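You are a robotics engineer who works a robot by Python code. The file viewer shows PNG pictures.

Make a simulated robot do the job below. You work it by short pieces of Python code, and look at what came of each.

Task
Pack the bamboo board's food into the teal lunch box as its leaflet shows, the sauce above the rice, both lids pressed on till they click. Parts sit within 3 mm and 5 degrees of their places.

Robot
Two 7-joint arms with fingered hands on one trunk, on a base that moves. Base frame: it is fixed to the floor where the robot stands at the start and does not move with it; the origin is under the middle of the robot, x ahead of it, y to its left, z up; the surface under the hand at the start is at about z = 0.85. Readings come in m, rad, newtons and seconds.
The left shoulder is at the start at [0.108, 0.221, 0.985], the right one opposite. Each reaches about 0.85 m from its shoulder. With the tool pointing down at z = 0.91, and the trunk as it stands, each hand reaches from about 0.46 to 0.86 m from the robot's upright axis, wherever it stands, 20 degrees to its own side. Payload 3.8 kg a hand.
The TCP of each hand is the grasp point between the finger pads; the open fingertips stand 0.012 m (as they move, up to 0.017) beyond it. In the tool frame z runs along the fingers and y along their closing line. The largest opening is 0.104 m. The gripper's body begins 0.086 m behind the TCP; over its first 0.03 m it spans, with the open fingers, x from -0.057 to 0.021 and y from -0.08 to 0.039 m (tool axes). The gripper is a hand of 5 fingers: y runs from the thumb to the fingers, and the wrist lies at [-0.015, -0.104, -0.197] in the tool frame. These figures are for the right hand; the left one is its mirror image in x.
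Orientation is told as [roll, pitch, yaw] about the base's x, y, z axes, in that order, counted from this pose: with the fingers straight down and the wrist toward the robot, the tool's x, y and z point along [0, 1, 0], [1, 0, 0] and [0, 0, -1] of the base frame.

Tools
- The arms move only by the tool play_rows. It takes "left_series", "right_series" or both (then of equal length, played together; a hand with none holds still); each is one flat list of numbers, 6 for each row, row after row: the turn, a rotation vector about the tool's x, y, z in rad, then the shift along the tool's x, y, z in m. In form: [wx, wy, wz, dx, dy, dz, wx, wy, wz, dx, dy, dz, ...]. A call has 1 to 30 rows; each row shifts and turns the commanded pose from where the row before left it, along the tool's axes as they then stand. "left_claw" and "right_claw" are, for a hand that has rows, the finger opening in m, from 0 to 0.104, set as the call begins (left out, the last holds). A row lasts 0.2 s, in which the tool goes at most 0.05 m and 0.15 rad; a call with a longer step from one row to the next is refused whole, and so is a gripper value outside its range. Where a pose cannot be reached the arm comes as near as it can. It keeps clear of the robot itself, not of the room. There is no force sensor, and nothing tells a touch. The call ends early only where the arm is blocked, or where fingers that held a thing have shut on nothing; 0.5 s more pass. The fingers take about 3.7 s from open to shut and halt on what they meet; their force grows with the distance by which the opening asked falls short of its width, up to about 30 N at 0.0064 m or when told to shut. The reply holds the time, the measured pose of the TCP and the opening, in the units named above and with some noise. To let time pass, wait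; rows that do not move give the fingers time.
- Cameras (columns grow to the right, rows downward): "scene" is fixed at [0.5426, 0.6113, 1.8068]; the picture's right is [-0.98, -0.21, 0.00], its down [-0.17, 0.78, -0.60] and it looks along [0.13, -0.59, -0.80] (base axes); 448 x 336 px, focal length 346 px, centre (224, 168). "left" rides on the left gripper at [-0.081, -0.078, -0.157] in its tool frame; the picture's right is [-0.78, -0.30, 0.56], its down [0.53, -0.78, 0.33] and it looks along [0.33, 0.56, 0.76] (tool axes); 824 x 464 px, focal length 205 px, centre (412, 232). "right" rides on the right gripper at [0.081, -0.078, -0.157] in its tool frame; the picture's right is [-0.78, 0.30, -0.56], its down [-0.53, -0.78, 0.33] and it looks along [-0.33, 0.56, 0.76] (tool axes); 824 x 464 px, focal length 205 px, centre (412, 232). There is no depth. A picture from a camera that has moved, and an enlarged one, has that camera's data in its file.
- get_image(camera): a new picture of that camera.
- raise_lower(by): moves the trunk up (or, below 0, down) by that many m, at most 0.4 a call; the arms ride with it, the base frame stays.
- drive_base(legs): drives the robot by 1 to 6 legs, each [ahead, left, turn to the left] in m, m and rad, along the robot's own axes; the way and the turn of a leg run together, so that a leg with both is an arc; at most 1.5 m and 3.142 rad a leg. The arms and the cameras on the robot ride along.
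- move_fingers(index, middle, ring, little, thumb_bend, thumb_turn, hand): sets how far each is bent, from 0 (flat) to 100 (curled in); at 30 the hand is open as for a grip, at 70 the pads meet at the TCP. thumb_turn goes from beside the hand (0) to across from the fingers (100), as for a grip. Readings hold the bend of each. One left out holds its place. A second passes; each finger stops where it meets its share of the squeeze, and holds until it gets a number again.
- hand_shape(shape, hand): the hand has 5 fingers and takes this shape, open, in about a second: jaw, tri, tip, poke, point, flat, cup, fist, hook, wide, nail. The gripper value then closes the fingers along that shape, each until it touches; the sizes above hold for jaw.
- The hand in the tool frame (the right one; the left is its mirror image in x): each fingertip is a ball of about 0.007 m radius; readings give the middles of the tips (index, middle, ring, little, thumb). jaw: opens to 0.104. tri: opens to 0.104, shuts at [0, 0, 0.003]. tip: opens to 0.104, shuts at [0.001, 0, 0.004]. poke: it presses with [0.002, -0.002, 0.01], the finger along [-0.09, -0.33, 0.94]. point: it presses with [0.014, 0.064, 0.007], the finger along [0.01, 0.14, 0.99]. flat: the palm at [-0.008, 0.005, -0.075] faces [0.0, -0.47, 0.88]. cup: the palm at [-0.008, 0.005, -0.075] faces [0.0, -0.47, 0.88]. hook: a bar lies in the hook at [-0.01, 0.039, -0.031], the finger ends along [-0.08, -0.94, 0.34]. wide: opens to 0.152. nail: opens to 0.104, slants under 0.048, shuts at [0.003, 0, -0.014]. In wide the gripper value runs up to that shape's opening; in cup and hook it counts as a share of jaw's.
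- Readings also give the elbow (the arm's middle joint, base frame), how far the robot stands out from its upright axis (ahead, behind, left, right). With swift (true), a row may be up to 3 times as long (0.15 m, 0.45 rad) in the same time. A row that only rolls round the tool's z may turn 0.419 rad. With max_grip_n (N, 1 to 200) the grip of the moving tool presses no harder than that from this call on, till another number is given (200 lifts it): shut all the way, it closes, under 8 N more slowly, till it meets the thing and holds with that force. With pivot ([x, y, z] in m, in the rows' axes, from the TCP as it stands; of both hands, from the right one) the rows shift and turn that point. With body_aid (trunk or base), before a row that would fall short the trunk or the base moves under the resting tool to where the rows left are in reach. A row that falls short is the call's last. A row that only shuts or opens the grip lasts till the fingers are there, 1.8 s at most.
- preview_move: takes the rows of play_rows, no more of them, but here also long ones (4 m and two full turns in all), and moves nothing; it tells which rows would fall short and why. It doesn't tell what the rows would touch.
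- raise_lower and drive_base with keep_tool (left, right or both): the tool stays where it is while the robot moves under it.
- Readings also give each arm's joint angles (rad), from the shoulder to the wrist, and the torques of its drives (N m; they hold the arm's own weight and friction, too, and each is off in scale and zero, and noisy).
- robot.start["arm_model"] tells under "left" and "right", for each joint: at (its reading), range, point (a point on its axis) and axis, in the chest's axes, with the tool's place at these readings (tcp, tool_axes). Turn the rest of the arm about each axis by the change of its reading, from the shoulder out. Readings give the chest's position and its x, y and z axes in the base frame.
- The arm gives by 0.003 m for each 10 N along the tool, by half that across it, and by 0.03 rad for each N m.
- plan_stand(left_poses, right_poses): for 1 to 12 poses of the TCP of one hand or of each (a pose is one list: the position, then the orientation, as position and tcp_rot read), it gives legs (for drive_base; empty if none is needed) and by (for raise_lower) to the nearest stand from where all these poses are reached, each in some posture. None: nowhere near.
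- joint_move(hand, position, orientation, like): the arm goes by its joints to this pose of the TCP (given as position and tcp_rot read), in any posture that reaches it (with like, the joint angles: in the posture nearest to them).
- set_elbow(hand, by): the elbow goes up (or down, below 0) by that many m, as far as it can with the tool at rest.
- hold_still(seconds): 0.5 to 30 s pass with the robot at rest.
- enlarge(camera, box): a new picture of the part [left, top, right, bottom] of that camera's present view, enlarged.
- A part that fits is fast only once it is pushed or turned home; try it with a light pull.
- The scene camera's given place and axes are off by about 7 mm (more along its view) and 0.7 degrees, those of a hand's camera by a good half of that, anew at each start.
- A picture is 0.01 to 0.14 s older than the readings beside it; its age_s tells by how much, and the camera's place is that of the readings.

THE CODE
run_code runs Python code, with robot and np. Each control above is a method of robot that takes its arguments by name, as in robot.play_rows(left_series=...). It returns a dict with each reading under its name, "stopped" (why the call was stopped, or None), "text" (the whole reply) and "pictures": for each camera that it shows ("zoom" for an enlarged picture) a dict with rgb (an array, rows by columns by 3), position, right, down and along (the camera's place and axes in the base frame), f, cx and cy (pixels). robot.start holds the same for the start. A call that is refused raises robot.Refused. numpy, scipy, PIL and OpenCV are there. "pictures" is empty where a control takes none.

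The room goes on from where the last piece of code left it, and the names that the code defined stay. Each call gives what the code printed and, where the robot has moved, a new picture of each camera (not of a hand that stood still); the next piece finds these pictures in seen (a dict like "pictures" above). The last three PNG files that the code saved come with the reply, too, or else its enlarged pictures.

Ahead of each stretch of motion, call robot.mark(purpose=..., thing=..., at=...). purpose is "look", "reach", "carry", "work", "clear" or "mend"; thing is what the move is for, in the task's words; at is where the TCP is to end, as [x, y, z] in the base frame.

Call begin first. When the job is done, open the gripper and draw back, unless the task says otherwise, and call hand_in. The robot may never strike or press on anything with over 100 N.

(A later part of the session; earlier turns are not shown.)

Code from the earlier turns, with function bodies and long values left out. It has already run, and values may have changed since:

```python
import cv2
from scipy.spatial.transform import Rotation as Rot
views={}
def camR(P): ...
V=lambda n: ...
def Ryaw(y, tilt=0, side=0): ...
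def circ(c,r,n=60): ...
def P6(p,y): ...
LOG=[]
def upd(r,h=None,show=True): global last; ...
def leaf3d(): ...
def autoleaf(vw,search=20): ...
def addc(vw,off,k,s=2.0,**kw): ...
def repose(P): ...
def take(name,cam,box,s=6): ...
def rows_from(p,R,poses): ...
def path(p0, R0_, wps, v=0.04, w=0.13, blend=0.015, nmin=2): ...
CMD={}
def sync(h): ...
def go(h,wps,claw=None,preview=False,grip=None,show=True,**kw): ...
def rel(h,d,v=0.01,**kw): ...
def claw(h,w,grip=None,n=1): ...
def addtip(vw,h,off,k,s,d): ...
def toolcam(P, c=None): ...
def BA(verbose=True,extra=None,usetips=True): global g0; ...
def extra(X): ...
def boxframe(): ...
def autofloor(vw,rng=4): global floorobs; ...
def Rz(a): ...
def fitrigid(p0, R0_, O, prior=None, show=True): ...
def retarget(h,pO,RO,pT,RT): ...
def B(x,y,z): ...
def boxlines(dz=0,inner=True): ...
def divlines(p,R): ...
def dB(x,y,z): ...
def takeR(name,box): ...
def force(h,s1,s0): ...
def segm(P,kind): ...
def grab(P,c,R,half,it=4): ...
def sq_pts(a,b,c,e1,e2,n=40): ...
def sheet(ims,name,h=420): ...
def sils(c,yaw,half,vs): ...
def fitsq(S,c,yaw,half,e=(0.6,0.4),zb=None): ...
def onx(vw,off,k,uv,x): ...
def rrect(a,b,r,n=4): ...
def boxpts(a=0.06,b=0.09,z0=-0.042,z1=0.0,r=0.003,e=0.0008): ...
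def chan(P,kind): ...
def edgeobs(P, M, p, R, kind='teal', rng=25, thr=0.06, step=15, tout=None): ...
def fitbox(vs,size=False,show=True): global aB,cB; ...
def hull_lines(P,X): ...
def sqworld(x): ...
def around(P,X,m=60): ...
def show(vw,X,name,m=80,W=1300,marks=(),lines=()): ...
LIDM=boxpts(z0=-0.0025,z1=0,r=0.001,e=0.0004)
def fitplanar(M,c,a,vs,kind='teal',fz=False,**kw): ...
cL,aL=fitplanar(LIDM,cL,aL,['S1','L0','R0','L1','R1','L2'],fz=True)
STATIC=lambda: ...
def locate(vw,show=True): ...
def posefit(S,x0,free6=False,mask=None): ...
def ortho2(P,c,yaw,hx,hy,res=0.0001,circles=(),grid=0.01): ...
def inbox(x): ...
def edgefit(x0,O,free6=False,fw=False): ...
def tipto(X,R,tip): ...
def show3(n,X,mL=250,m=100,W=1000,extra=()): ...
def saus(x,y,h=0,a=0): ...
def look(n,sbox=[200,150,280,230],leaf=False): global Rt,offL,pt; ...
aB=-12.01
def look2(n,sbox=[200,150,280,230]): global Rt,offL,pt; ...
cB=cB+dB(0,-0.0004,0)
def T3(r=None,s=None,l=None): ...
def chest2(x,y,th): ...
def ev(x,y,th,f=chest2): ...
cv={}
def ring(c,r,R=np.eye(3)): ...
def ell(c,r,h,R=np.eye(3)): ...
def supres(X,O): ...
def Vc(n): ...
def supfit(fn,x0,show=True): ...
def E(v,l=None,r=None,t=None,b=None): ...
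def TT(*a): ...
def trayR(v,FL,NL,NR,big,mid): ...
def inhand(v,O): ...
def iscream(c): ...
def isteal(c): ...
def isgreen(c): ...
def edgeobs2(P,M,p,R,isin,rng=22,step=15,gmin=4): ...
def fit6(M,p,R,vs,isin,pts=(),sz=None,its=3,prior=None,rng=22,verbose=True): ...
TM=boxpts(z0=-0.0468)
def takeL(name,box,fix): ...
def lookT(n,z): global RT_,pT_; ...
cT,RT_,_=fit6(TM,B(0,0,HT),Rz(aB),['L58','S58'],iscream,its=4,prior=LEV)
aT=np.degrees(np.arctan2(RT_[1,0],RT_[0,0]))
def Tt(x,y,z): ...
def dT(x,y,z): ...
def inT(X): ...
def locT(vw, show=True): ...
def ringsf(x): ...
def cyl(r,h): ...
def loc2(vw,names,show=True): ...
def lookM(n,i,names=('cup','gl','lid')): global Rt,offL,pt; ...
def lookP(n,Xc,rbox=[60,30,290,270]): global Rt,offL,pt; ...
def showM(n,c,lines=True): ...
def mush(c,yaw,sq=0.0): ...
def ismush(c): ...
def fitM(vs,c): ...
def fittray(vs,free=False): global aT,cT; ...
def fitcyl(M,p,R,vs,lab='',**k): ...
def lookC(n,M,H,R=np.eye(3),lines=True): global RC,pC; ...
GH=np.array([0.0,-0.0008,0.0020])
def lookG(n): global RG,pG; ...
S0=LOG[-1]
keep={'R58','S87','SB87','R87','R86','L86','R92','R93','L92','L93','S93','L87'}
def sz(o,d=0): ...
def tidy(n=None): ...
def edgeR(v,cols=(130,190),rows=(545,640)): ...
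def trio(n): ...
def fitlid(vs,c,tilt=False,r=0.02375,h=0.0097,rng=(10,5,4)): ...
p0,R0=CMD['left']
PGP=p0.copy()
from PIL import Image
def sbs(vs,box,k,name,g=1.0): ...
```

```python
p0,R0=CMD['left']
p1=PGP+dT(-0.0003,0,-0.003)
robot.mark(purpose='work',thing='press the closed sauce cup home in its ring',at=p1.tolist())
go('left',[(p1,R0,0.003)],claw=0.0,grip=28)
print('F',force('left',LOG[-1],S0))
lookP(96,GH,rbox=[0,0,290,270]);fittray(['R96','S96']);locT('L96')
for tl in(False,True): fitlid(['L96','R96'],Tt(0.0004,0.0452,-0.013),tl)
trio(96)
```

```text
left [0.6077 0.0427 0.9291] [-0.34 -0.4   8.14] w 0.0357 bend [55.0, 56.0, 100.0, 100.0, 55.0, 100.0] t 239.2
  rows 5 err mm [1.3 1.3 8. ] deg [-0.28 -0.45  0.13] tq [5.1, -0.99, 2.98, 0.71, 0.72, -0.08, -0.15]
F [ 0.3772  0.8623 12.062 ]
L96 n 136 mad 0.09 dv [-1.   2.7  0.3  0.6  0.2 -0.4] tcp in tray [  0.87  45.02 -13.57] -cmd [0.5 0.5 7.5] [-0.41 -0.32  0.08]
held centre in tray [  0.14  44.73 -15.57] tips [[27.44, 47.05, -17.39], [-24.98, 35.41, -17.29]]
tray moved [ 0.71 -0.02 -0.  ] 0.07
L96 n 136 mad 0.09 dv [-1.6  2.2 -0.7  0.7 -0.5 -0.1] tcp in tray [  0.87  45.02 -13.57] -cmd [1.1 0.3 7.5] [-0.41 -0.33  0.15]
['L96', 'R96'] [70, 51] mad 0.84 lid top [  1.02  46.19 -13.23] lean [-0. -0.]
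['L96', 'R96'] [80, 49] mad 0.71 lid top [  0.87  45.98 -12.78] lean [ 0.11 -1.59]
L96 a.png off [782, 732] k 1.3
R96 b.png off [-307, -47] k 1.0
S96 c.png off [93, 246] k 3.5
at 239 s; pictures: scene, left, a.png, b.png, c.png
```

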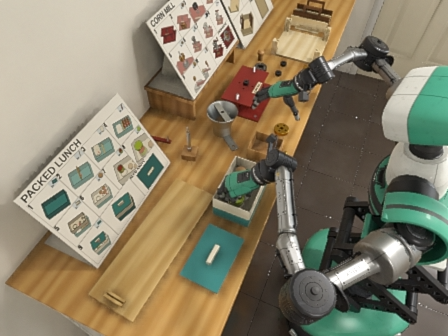

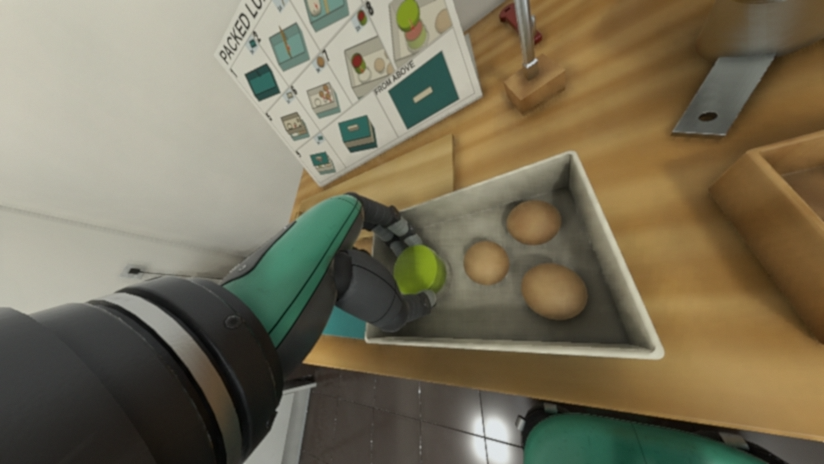

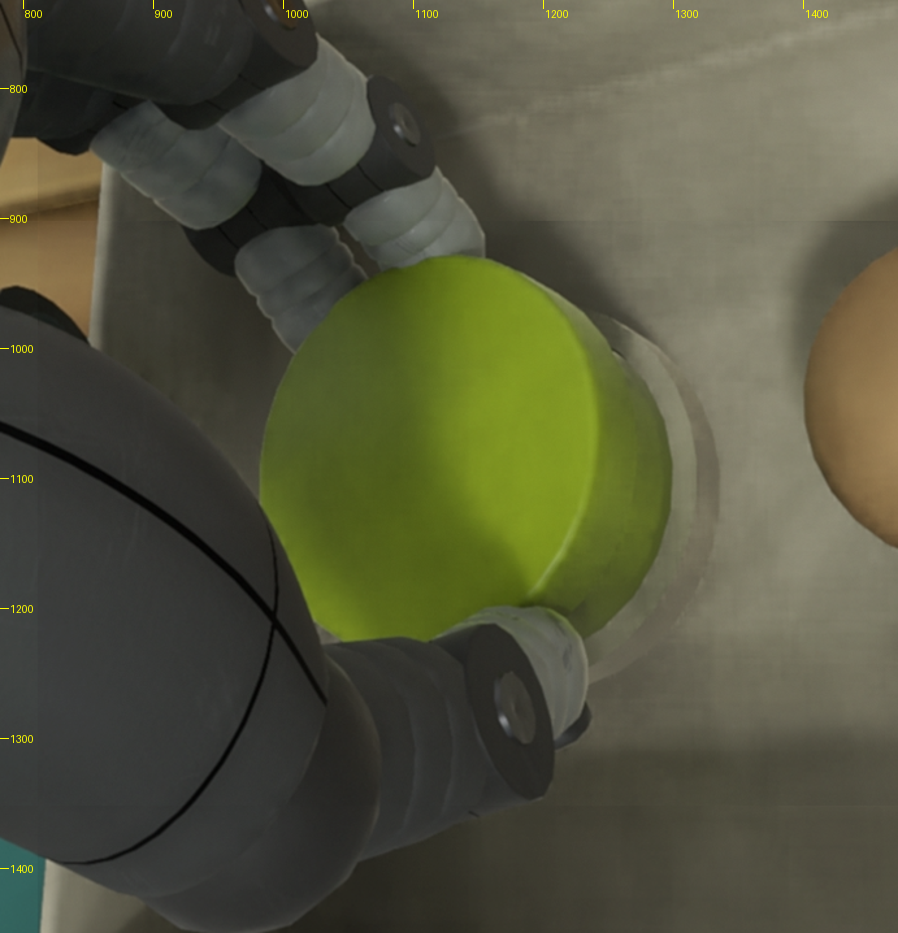

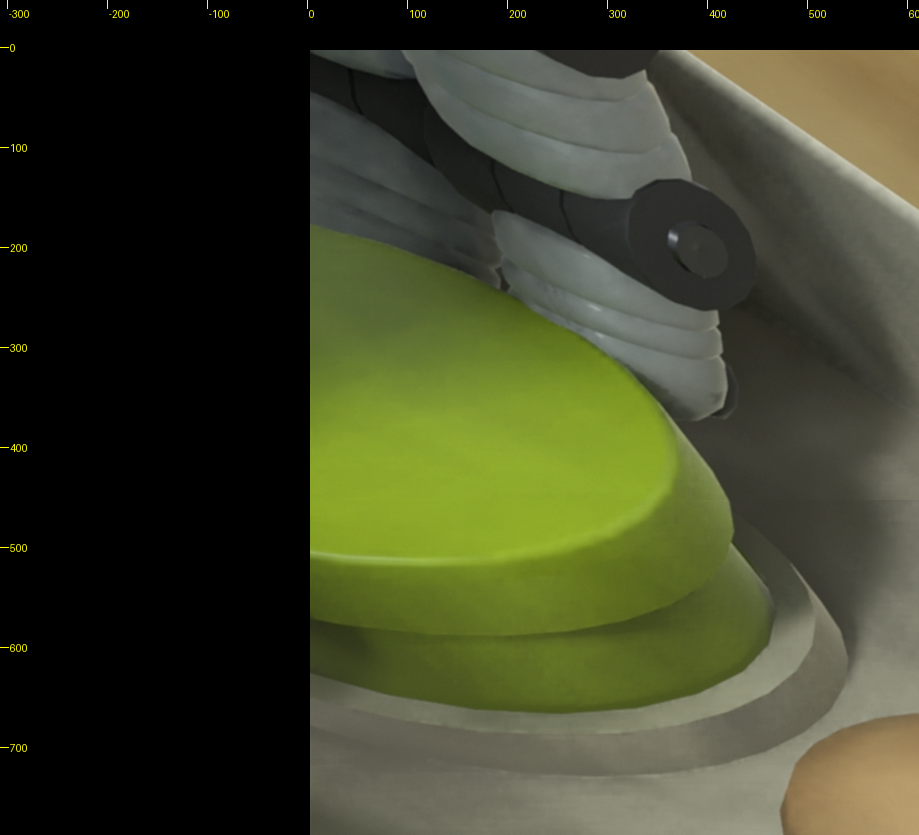

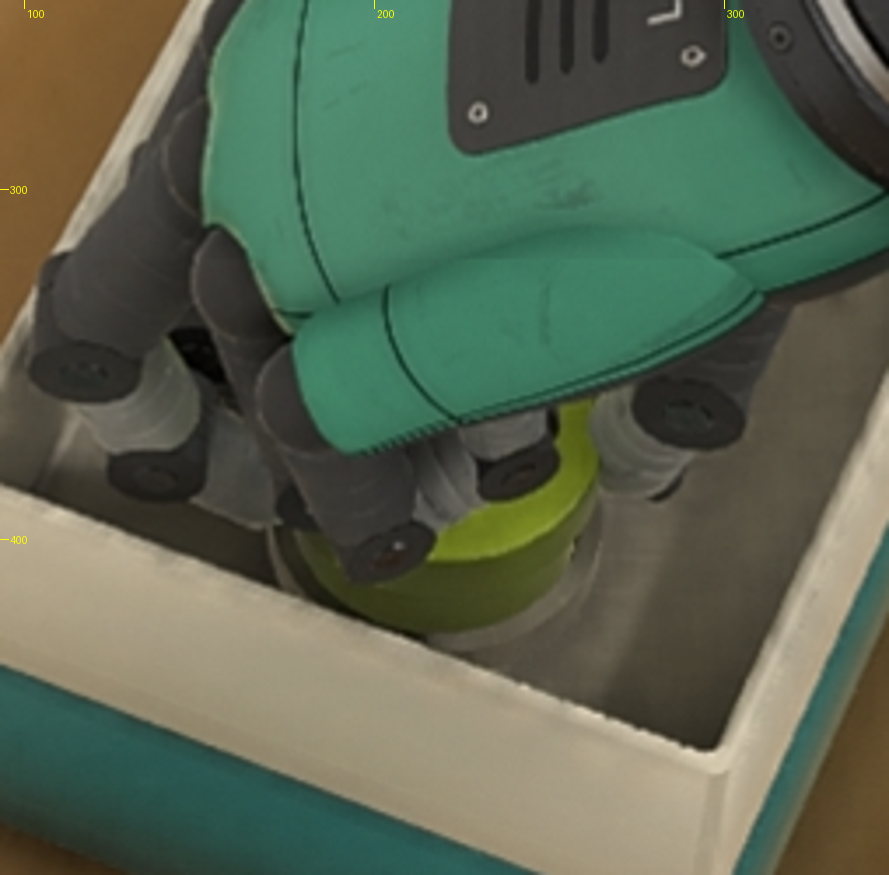

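```python
p0,R0=CMD['left']
robot.mark(purpose='clear',thing='green lid of the sauce cup',at=(p0+[0,0,0.055]).tolist())
go('left',[(p0+[0,0,0.0065],R0,0.004)])
claw('left',0.051,grip=20)
lookP(97,GH,rbox=[0,0,290,270]);fittray(['R97','S97']);locT('L97')
for tl in(False,True): fitlid(['L97','R97'],Tt(0.0004,0.0452,-0.013),tl)
trio(97)
Rh=Ryaw(aL);ph=np.array([cL[0],cL[1],cL[2]+0.0126])-np.array([0.001,0.0008,0])
p0=CMD['left'][0]
wps=[(p0+[0,0,0.05],R0,0.02),(np.array([ph[0]-0.005,ph[1]-0.03,0.975]),Rh,0.04),(ph+[0,0,0.06],Rh,0.03),(ph+[0,0,0.026],Rh,0.02)]
go('left',wps,preview=True,blend=0.02)
```

```text
left [0.6063 0.0423 0.9287] [-0.29 -0.11  7.96] w 0.0356 bend [55.0, 55.0, 100.0, 100.0, 55.0, 100.0] t 239.9
  rows 2 err mm [-0.1  0.9  1.1] deg [-0.27 -0.15 -0.04] tq [8.89, -2.03, 6.05, -0.02, 0.05, -0.08, -0.16]
left [0.6066 0.0422 0.9266] [-0.11  0.11  8.08] w 0.0514 bend [50.0, 50.0, 95.0, 97.0, 50.0, 100.0] t 241.4
  tips [[-0.0081, 0.0333, 0.0041], [0.0091, 0.0331, 0.004], [0.0252, -0.0077, -0.0555], [0.0376, -0.0066, -0.0616], [0.0003, -0.0335, 0.0026]]
L97 n 134 mad 0.08 dv [-1.5  0.9 -0.9 -0.1 -1.3  0.4] tcp in tray [  0.88  44.86 -15.3 ] -cmd [ 1.1  0.2 -0.7] [-0.19  0.17  0.12]
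held centre in tray [  0.13  44.57 -17.3 ] tips [[34.92, 48.8, -19.49], [-30.65, 33.51, -17.79]]
tray moved [-0.72 -0.13 -0.  ] -0.07
L97 n 134 mad 0.07 dv [-0.8  1.3  0.   0.  -0.5  0. ] tcp in tray [  0.88  44.86 -15.3 ] -cmd [ 0.4  0.2 -0.7] [-0.19  0.17  0.05]
['L97', 'R97'] [94, 51] mad 1.14 lid top [  0.71  45.61 -12.24] lean [-0. -0.]
['L97', 'R97'] [92, 50] mad 0.5 lid top [  0.62  45.62 -12.14] lean [-0.27 -1.33]
L97 a.png off [774, 725] k 1.3
R97 b.png off [-307, -47] k 1.0
S97 c.png off [93, 246] k 3.5
11 rows; every row is in reach
left fingertips at the last pose, as now bent (base frame): [[0.671, 0.198, 0.893], [0.676, 0.215, 0.893], [0.641, 0.241, 0.953], [0.644, 0.252, 0.96], [0.609, 0.224, 0.894]]
at 241 s; pictures: scene, left, a.png, b.png, c.png
```

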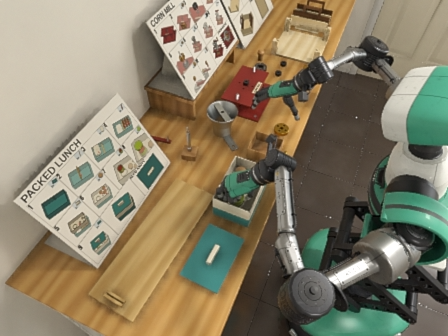

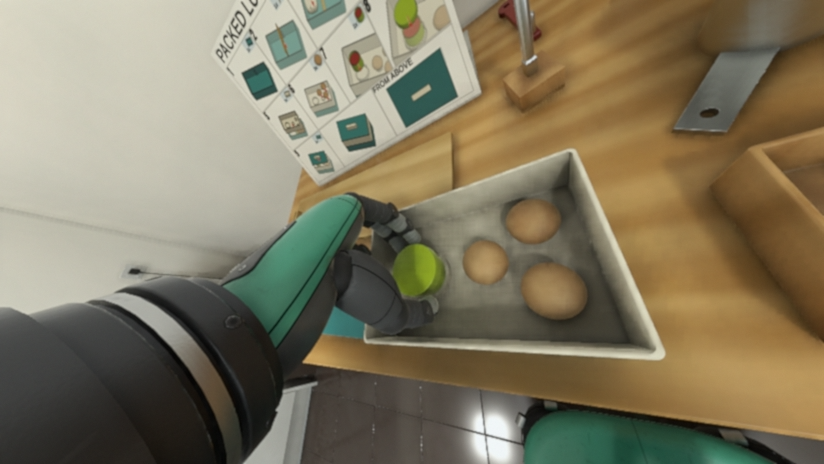

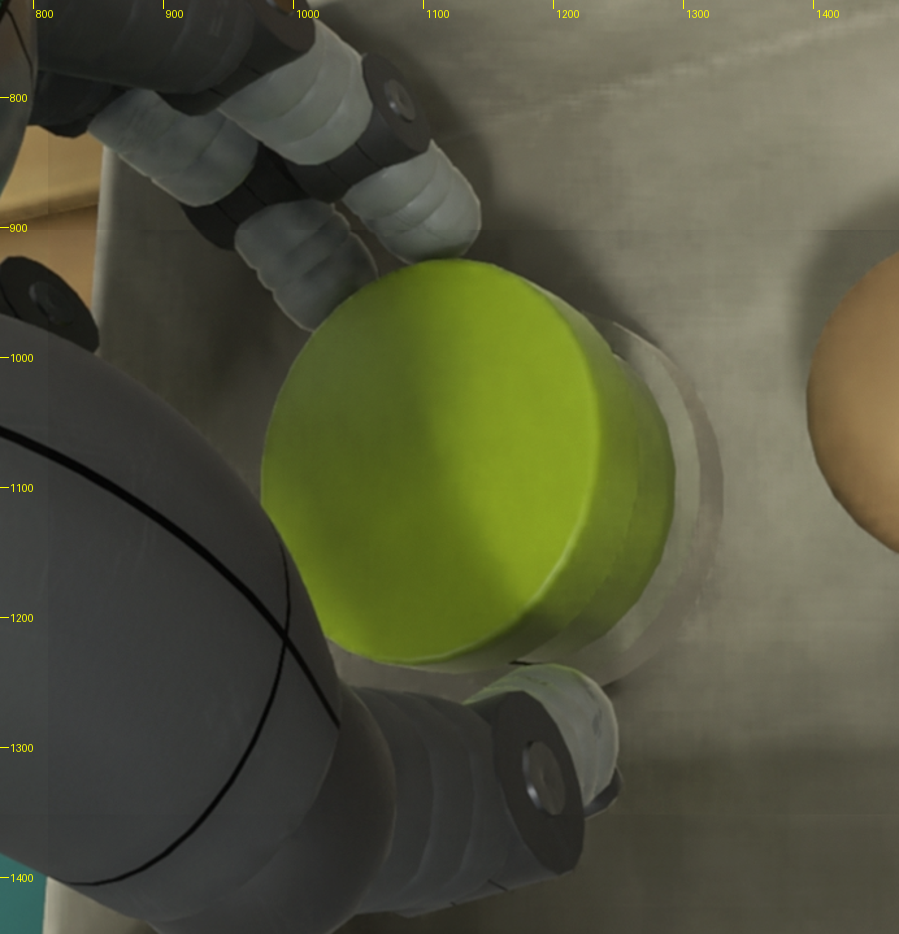

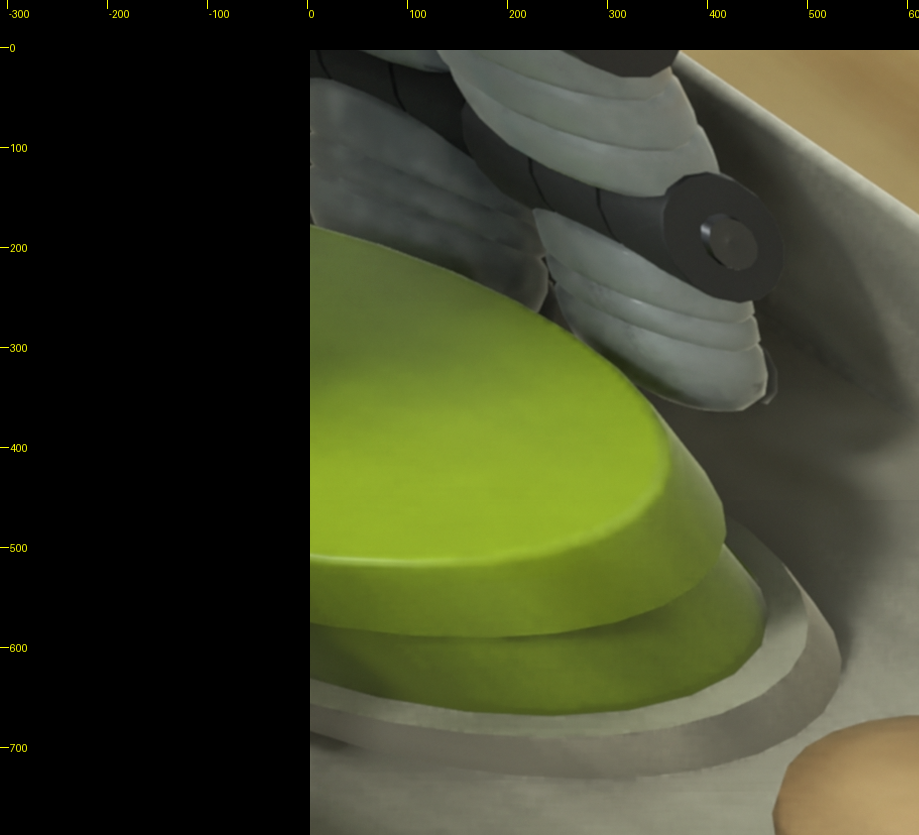

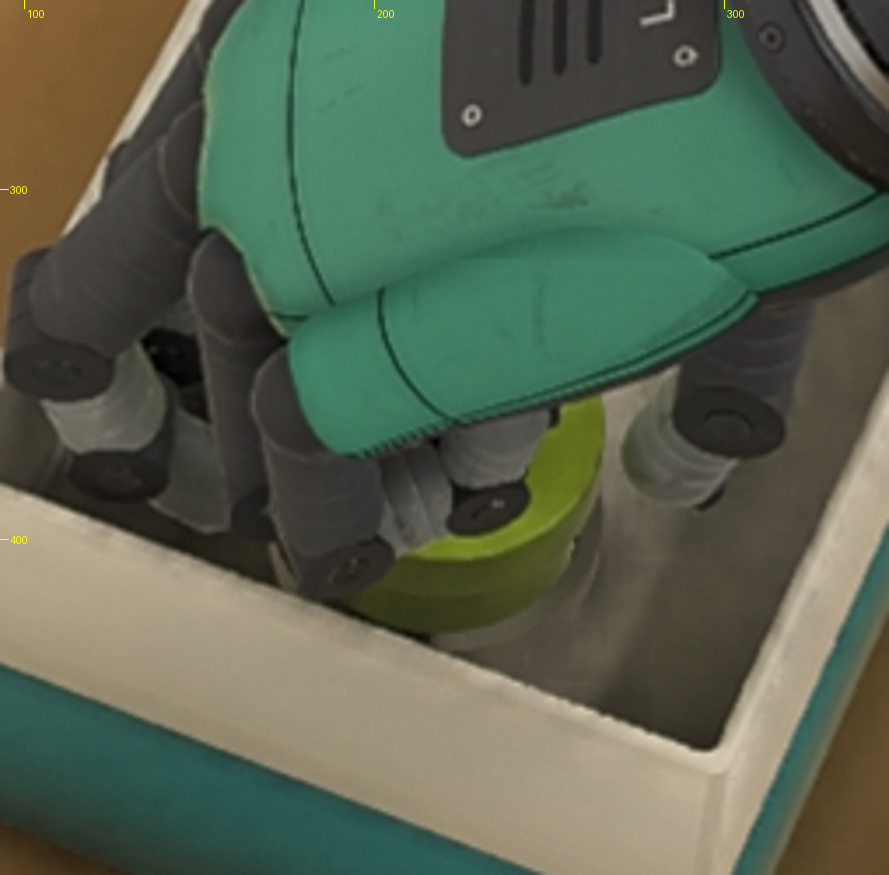

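```python
robot.mark(purpose='reach',thing='teal lid of the lunch box',at=ph.tolist())
go('left',wps,blend=0.02)
take('L98','left',[230,90,760,464]);take('S98','scene',[170,135,280,300]);takeR('R98',[0,0,290,270]);keep|={'S98','R98','L98'}
fittray(['R98','S98'],True)
pt,Rt=loc2('L98',('lid',))
print('lid in tool',((cL-pt)@Rt*1000).round(2))
print(np.unique(np.round(LIDM[:,2],4)),np.ptp(LIDM,axis=0))
HB=np.array([[sx*0.007,sy*0.03,z] for z in(0,0.016) for sx,sy in((1,1),(1,-1),(-1,-1),(-1,1),(1,1))])
X=HB@Rz(aL).T+cL
cv['L98']=show('L98',X,'a.png',m=250,W=1100,lines=[X])
cv['S98']=show('S98',np.vstack([LIDM@Rz(aL).T+cL,TM@Rz(aT).T+cT]),'b.png',m=20,W=1400,lines=[X])
tidy(98)
```

```text
left [0.6416 0.2153 0.8974] [ -0.06   0.17 -14.9 ] w 0.0514 bend [50.0, 50.0, 95.0, 96.0, 50.0, 100.0] t 244.1
  rows 11 err mm [ 0.2  1.4 -0.4] deg [-0.01  0.18  0.17] tq [6.77, -0.05, 8.42, 0.49, -0.31, 0.73, -0.03]
n [110, 66] mad 0.37 size [120.  180.   46.8] in box [-1.23 -1.41 46.55] [ 0.01  0.2  -0.25]
tray moved [ 0.01  0.   -0.  ] -0.0
L98 n [91] rms 0.11 dv [ 0.1  0.1 -0.2  0.5 -0.7  0.5] tcp [0.642  0.2145 0.897 ] -cmd [ 0.6  0.6 -0.8] [-0.05  0.22  0.15]
lid in tool [ 0.33  0.42 37.82]
[-0.0025 -0.0021 -0.0004  0.    ] [0.12   0.18   0.0025]
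L98 a.png off [785, 725] k 1.3
S98 b.png off [36, 106] k 1.6
at 244 s; pictures: scene, left, a.png, b.png
```

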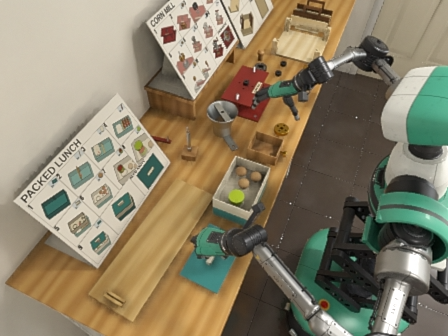

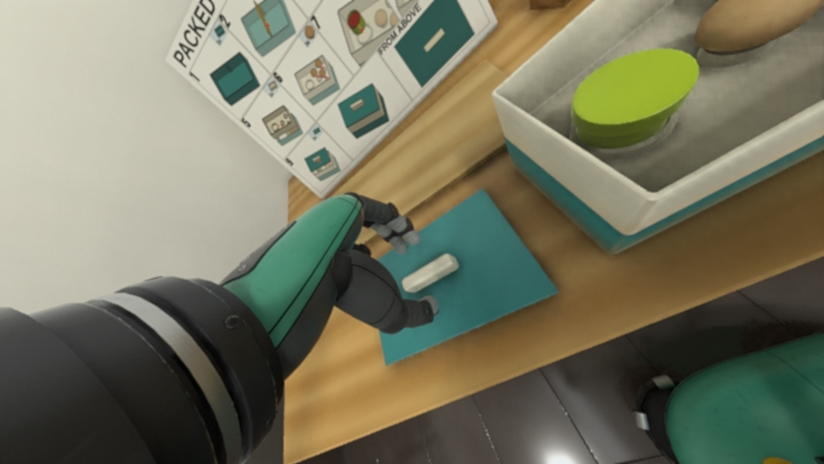

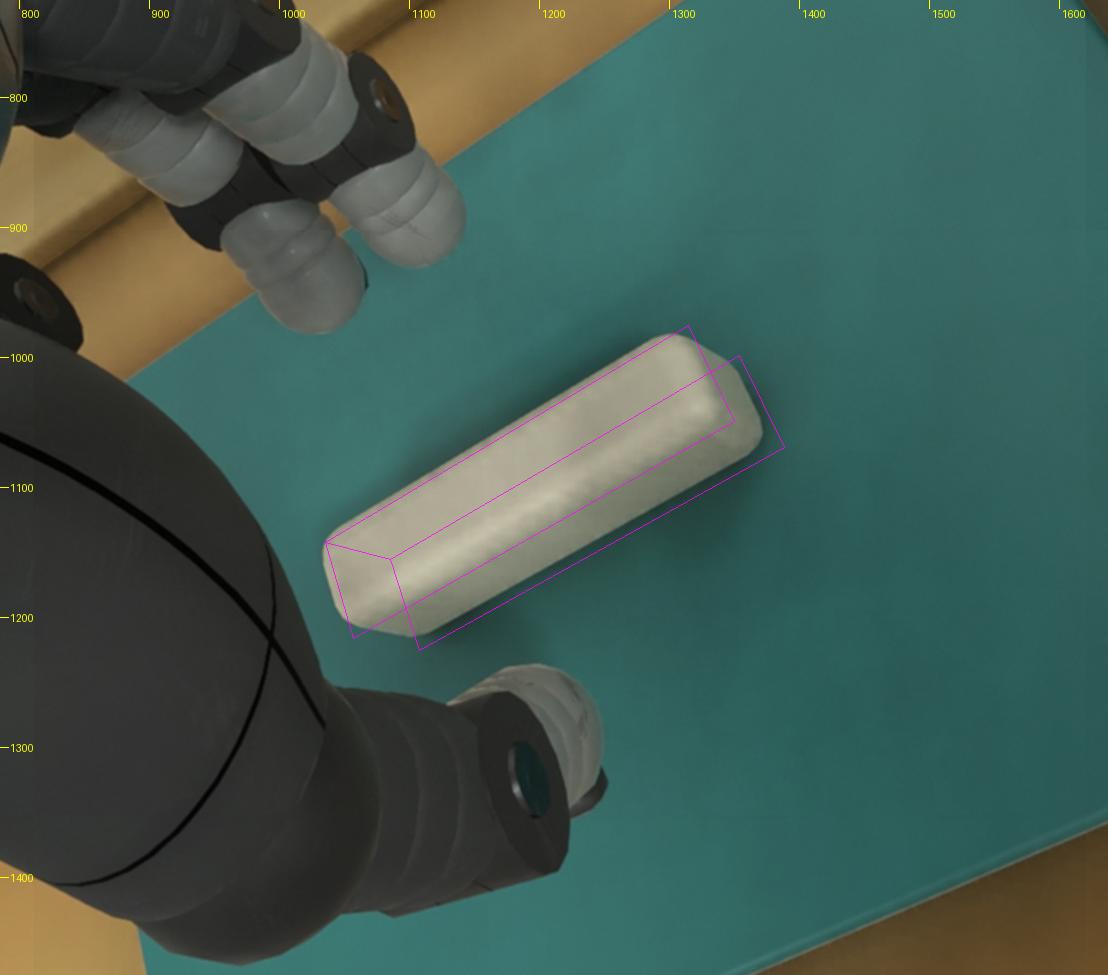

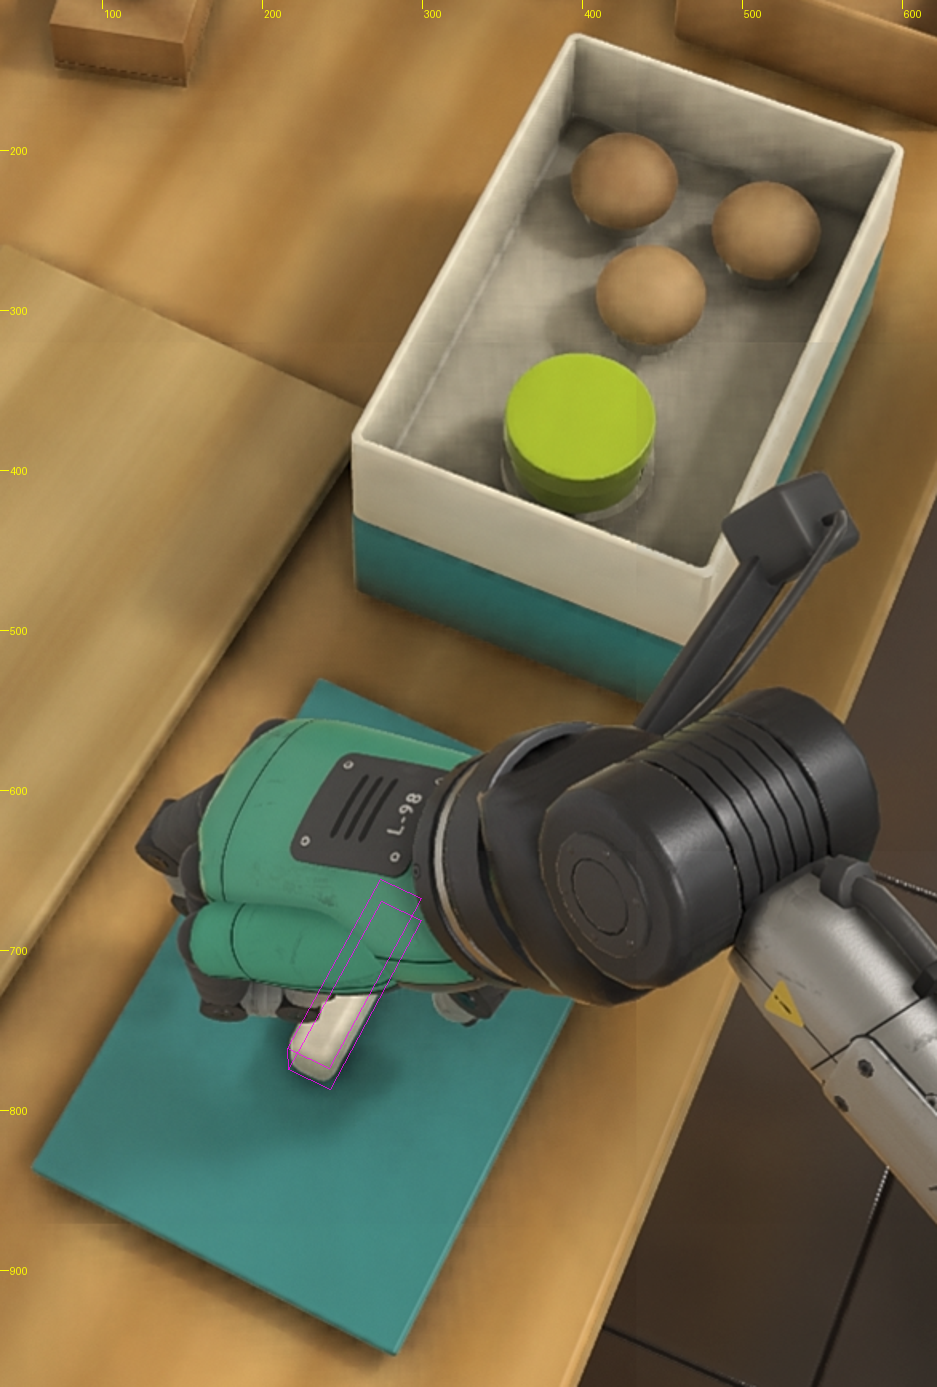

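```python
p0,R0=CMD['left']
d=Rt@np.array([0.0003,0.0002,0])
go('left',[(p0+d+[0,0,-0.0250],R0,0.008)],claw=0.024,grip=20)
print(force('left',LOG[-1],LOG[-2]))
claw('left',0.0,grip=16)
print(force('left',LOG[-1],LOG[-2]))
take('L99','left',[230,90,760,464]);take('S99','scene',[170,135,280,300])
pt,Rt=loc2('L99',('lid',))
print('lid in tool',((cL-pt)@Rt*1000).round(2))
fit6(LIDM,cL,Rz(aL),['S99'],isteal,prior=[1,1,1e-7,1e-7,1e-7,1]);print(((cL-cB)@Rz(aB)*1000).round(2),aL-aB)
cv['L99']=show('L99',X,'a.png',m=250,W=1100,lines=[X])
cv['S99']=show('S99',LIDM@Rz(aL).T+cL,'b.png',m=20,W=900,lines=[hull_lines(V('S99'),LIDM@Rz(aL).T+cL)])
tidy(99)
```

```text
left [0.641  0.2141 0.8736] [ -0.06   0.17 -14.9 ] w 0.0252 bend [63.0, 64.0, 96.0, 97.0, 60.0, 100.0] t 245.3
  rows 4 err mm [-0.7 -0.1  0.8] deg [-0.01  0.18  0.17] tq [7.11, 0.17, 8.63, 0.71, -0.29, 0.64, -0.07]
[ 1.1116 -0.4026 -1.1598]
left [0.641  0.2141 0.8735] [ -0.06   0.17 -14.9 ] w 0.0096 bend [67.0, 68.0, 99.0, 100.0, 65.0, 100.0] t 246.8
  tips [[-0.0086, 0.0107, 0.0041], [0.0085, 0.0111, 0.0045], [0.0251, -0.0064, -0.0613], [0.0358, -0.0075, -0.0671], [0.0004, -0.0137, 0.0029]]
[ 0.4863 -0.4639 -1.0521]
L99 n [102] rms 0.51 dv [ 1.9  0.6  3.6  0.3 -1.5  2.7] tcp [0.6439 0.2129 0.8718] -cmd [ 2.3 -1.2 -1. ] [ 0.04  0.17 -0.09]
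lid in tool [ 1.31 -1.9  12.63]
n [53] mad 0.09 size [120.  180.    2.5] in box [ -3.23 220.53 -36.29] [-0.   -0.   -2.54]
[ -1.5  220.17 -36.29] -3.0796469290676907
L99 a.png off [692, 696] k 1.2
S99 b.png off [36, 510] k 1.9
at 247 s; pictures: scene, left, a.png, b.png
```

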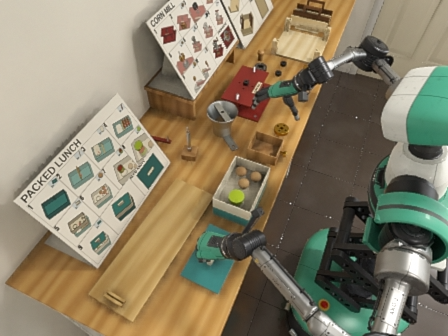

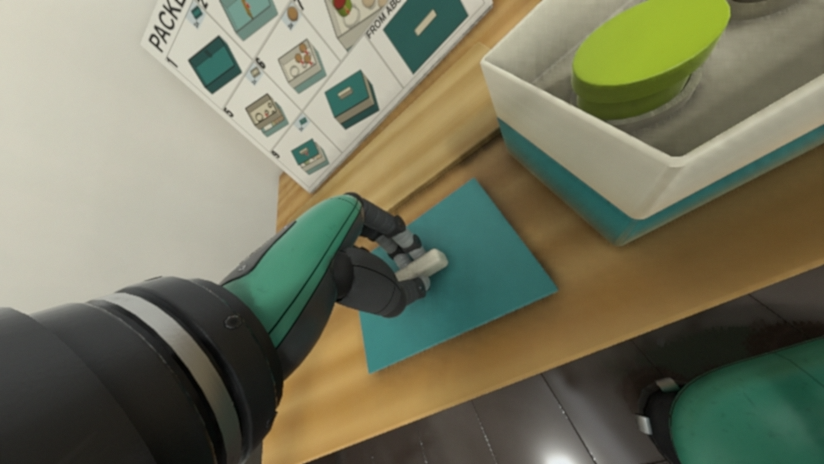

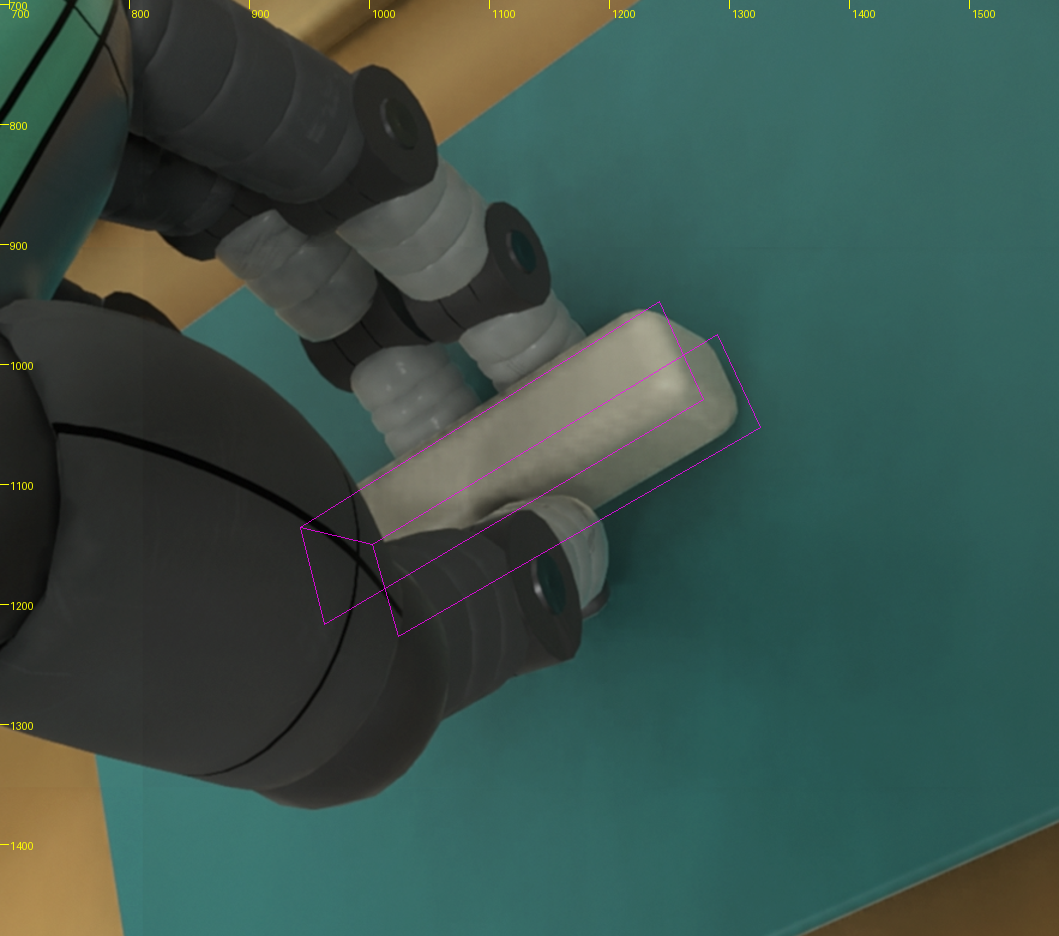

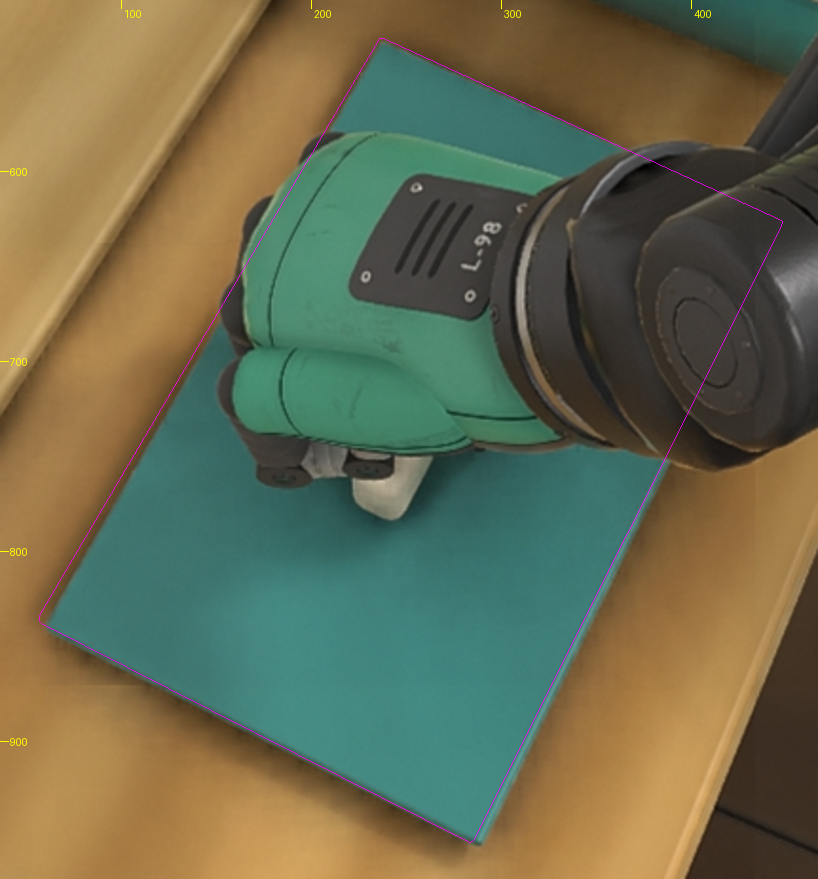

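```python
LH=(cL-pt)@Rt;LR=Rt.T@Rz(aL)
p0,R0=CMD['left']
R1=Rz(aT)@LR.T
R1=Rot.from_rotvec(np.radians([0.08,-0.05,0])).as_matrix()@R1
tgt=Tt(0,0,0.0025+0.013)-R1@LH-np.array([0.0006,0.0010,-0.0003])
robot.mark(purpose='carry',thing='teal lid of the lunch box',at=(tgt-[0,0,0.013]).tolist())
wps=[(p0+[0,0,0.012],R0,0.008),(np.array([p0[0],p0[1],0.998]),R0,0.03),(np.array([tgt[0],tgt[1],0.992]),R1,0.035),(tgt,R1,0.01)]
go('left',wps,preview=True,blend=0.025)
go('left',wps,blend=0.025)
def lookL(n,fig=True):
    global pt,Rt,pL,RL
    take('L%d'%n,'left',[300,110,680,464]);takeR('R%d'%n,[0,0,290,270]);take('S%d'%n,'scene',[200,135,280,230]);vs=[k+str(n) for k in 'LRS']
    pt,Rt=views[vs[0]]['tcp']
    pL,RL,_=fit6(LIDM,pt+Rt@LH,Rt@LR,vs[1:],isteal,verbose=False,its=4,rng=30)
    print('R+S: lid top in tray',inT(pL),'rot',np.degrees(Rot.from_matrix(Rz(-aT)@RL).as_rotvec()).round(2))
    p_,R_,_=fit6(LIDM,pt+Rt@LH,Rt@LR,vs[:1],isteal,verbose=False,its=4,rng=30)
    Q=V(vs[0]);T=toolcam(views[vs[0]]);Rt=camR(Q)@camR(T).T;pt=Q['position']-Rt@T['position']
    print('L: lid in tool',((p_-pt)@Rt*1000).round(2),'rot vs grasp',np.degrees(Rot.from_matrix((Rt@LR).T@R_).as_rotvec()).round(2))
    if fig:
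        X=LIDM@RL.T+pL
        for v,nm,m in zip(vs,['a.png','b.png','c.png'],[120,200,90]): cv[v]=show(v,X if v[0]!='R' else X[(X-pL)@dT(0,1,0)<0.0],nm,m=m,W=1200,lines=[hull_lines(V(v),X)] if v[0]!='L' else [])
    tidy(n)
lookL(100)
```

```text
15 rows; every row is in reach
left fingertips at the last pose, as now bent (base frame): [[0.606, -0.015, 0.966], [0.61, 0.003, 0.966], [0.596, 0.022, 1.031], [0.597, 0.033, 1.037], [0.584, -0.001, 0.967]]
left [ 0.597  -0.0039  0.9695] [  0.     0.23 -12.72] w 0.0095 bend [67.0, 67.0, 100.0, 100.0, 65.0, 100.0] t 250.2
  rows 15 err mm [-0.4  0.9 -1.1] deg [-0.06  0.1  -0.38] tq [11.07, -1.08, 8.37, -0.57, -0.66, 0.38, -0.1]
R+S: lid top in tray [ 0.28 -1.65 13.42] rot [-0.13 -0.17 -0.12]
L: lid in tool [ 1.37 -1.82 12.69] rot vs grasp [0.33 0.63 0.39]
L100 a.png off [198, 278] k 0.8
R100 b.png off [567, 573] k 1.0
S100 c.png off [-13, 16] k 2.3
at 250 s; pictures: scene, left, a.png, b.png, c.png
```

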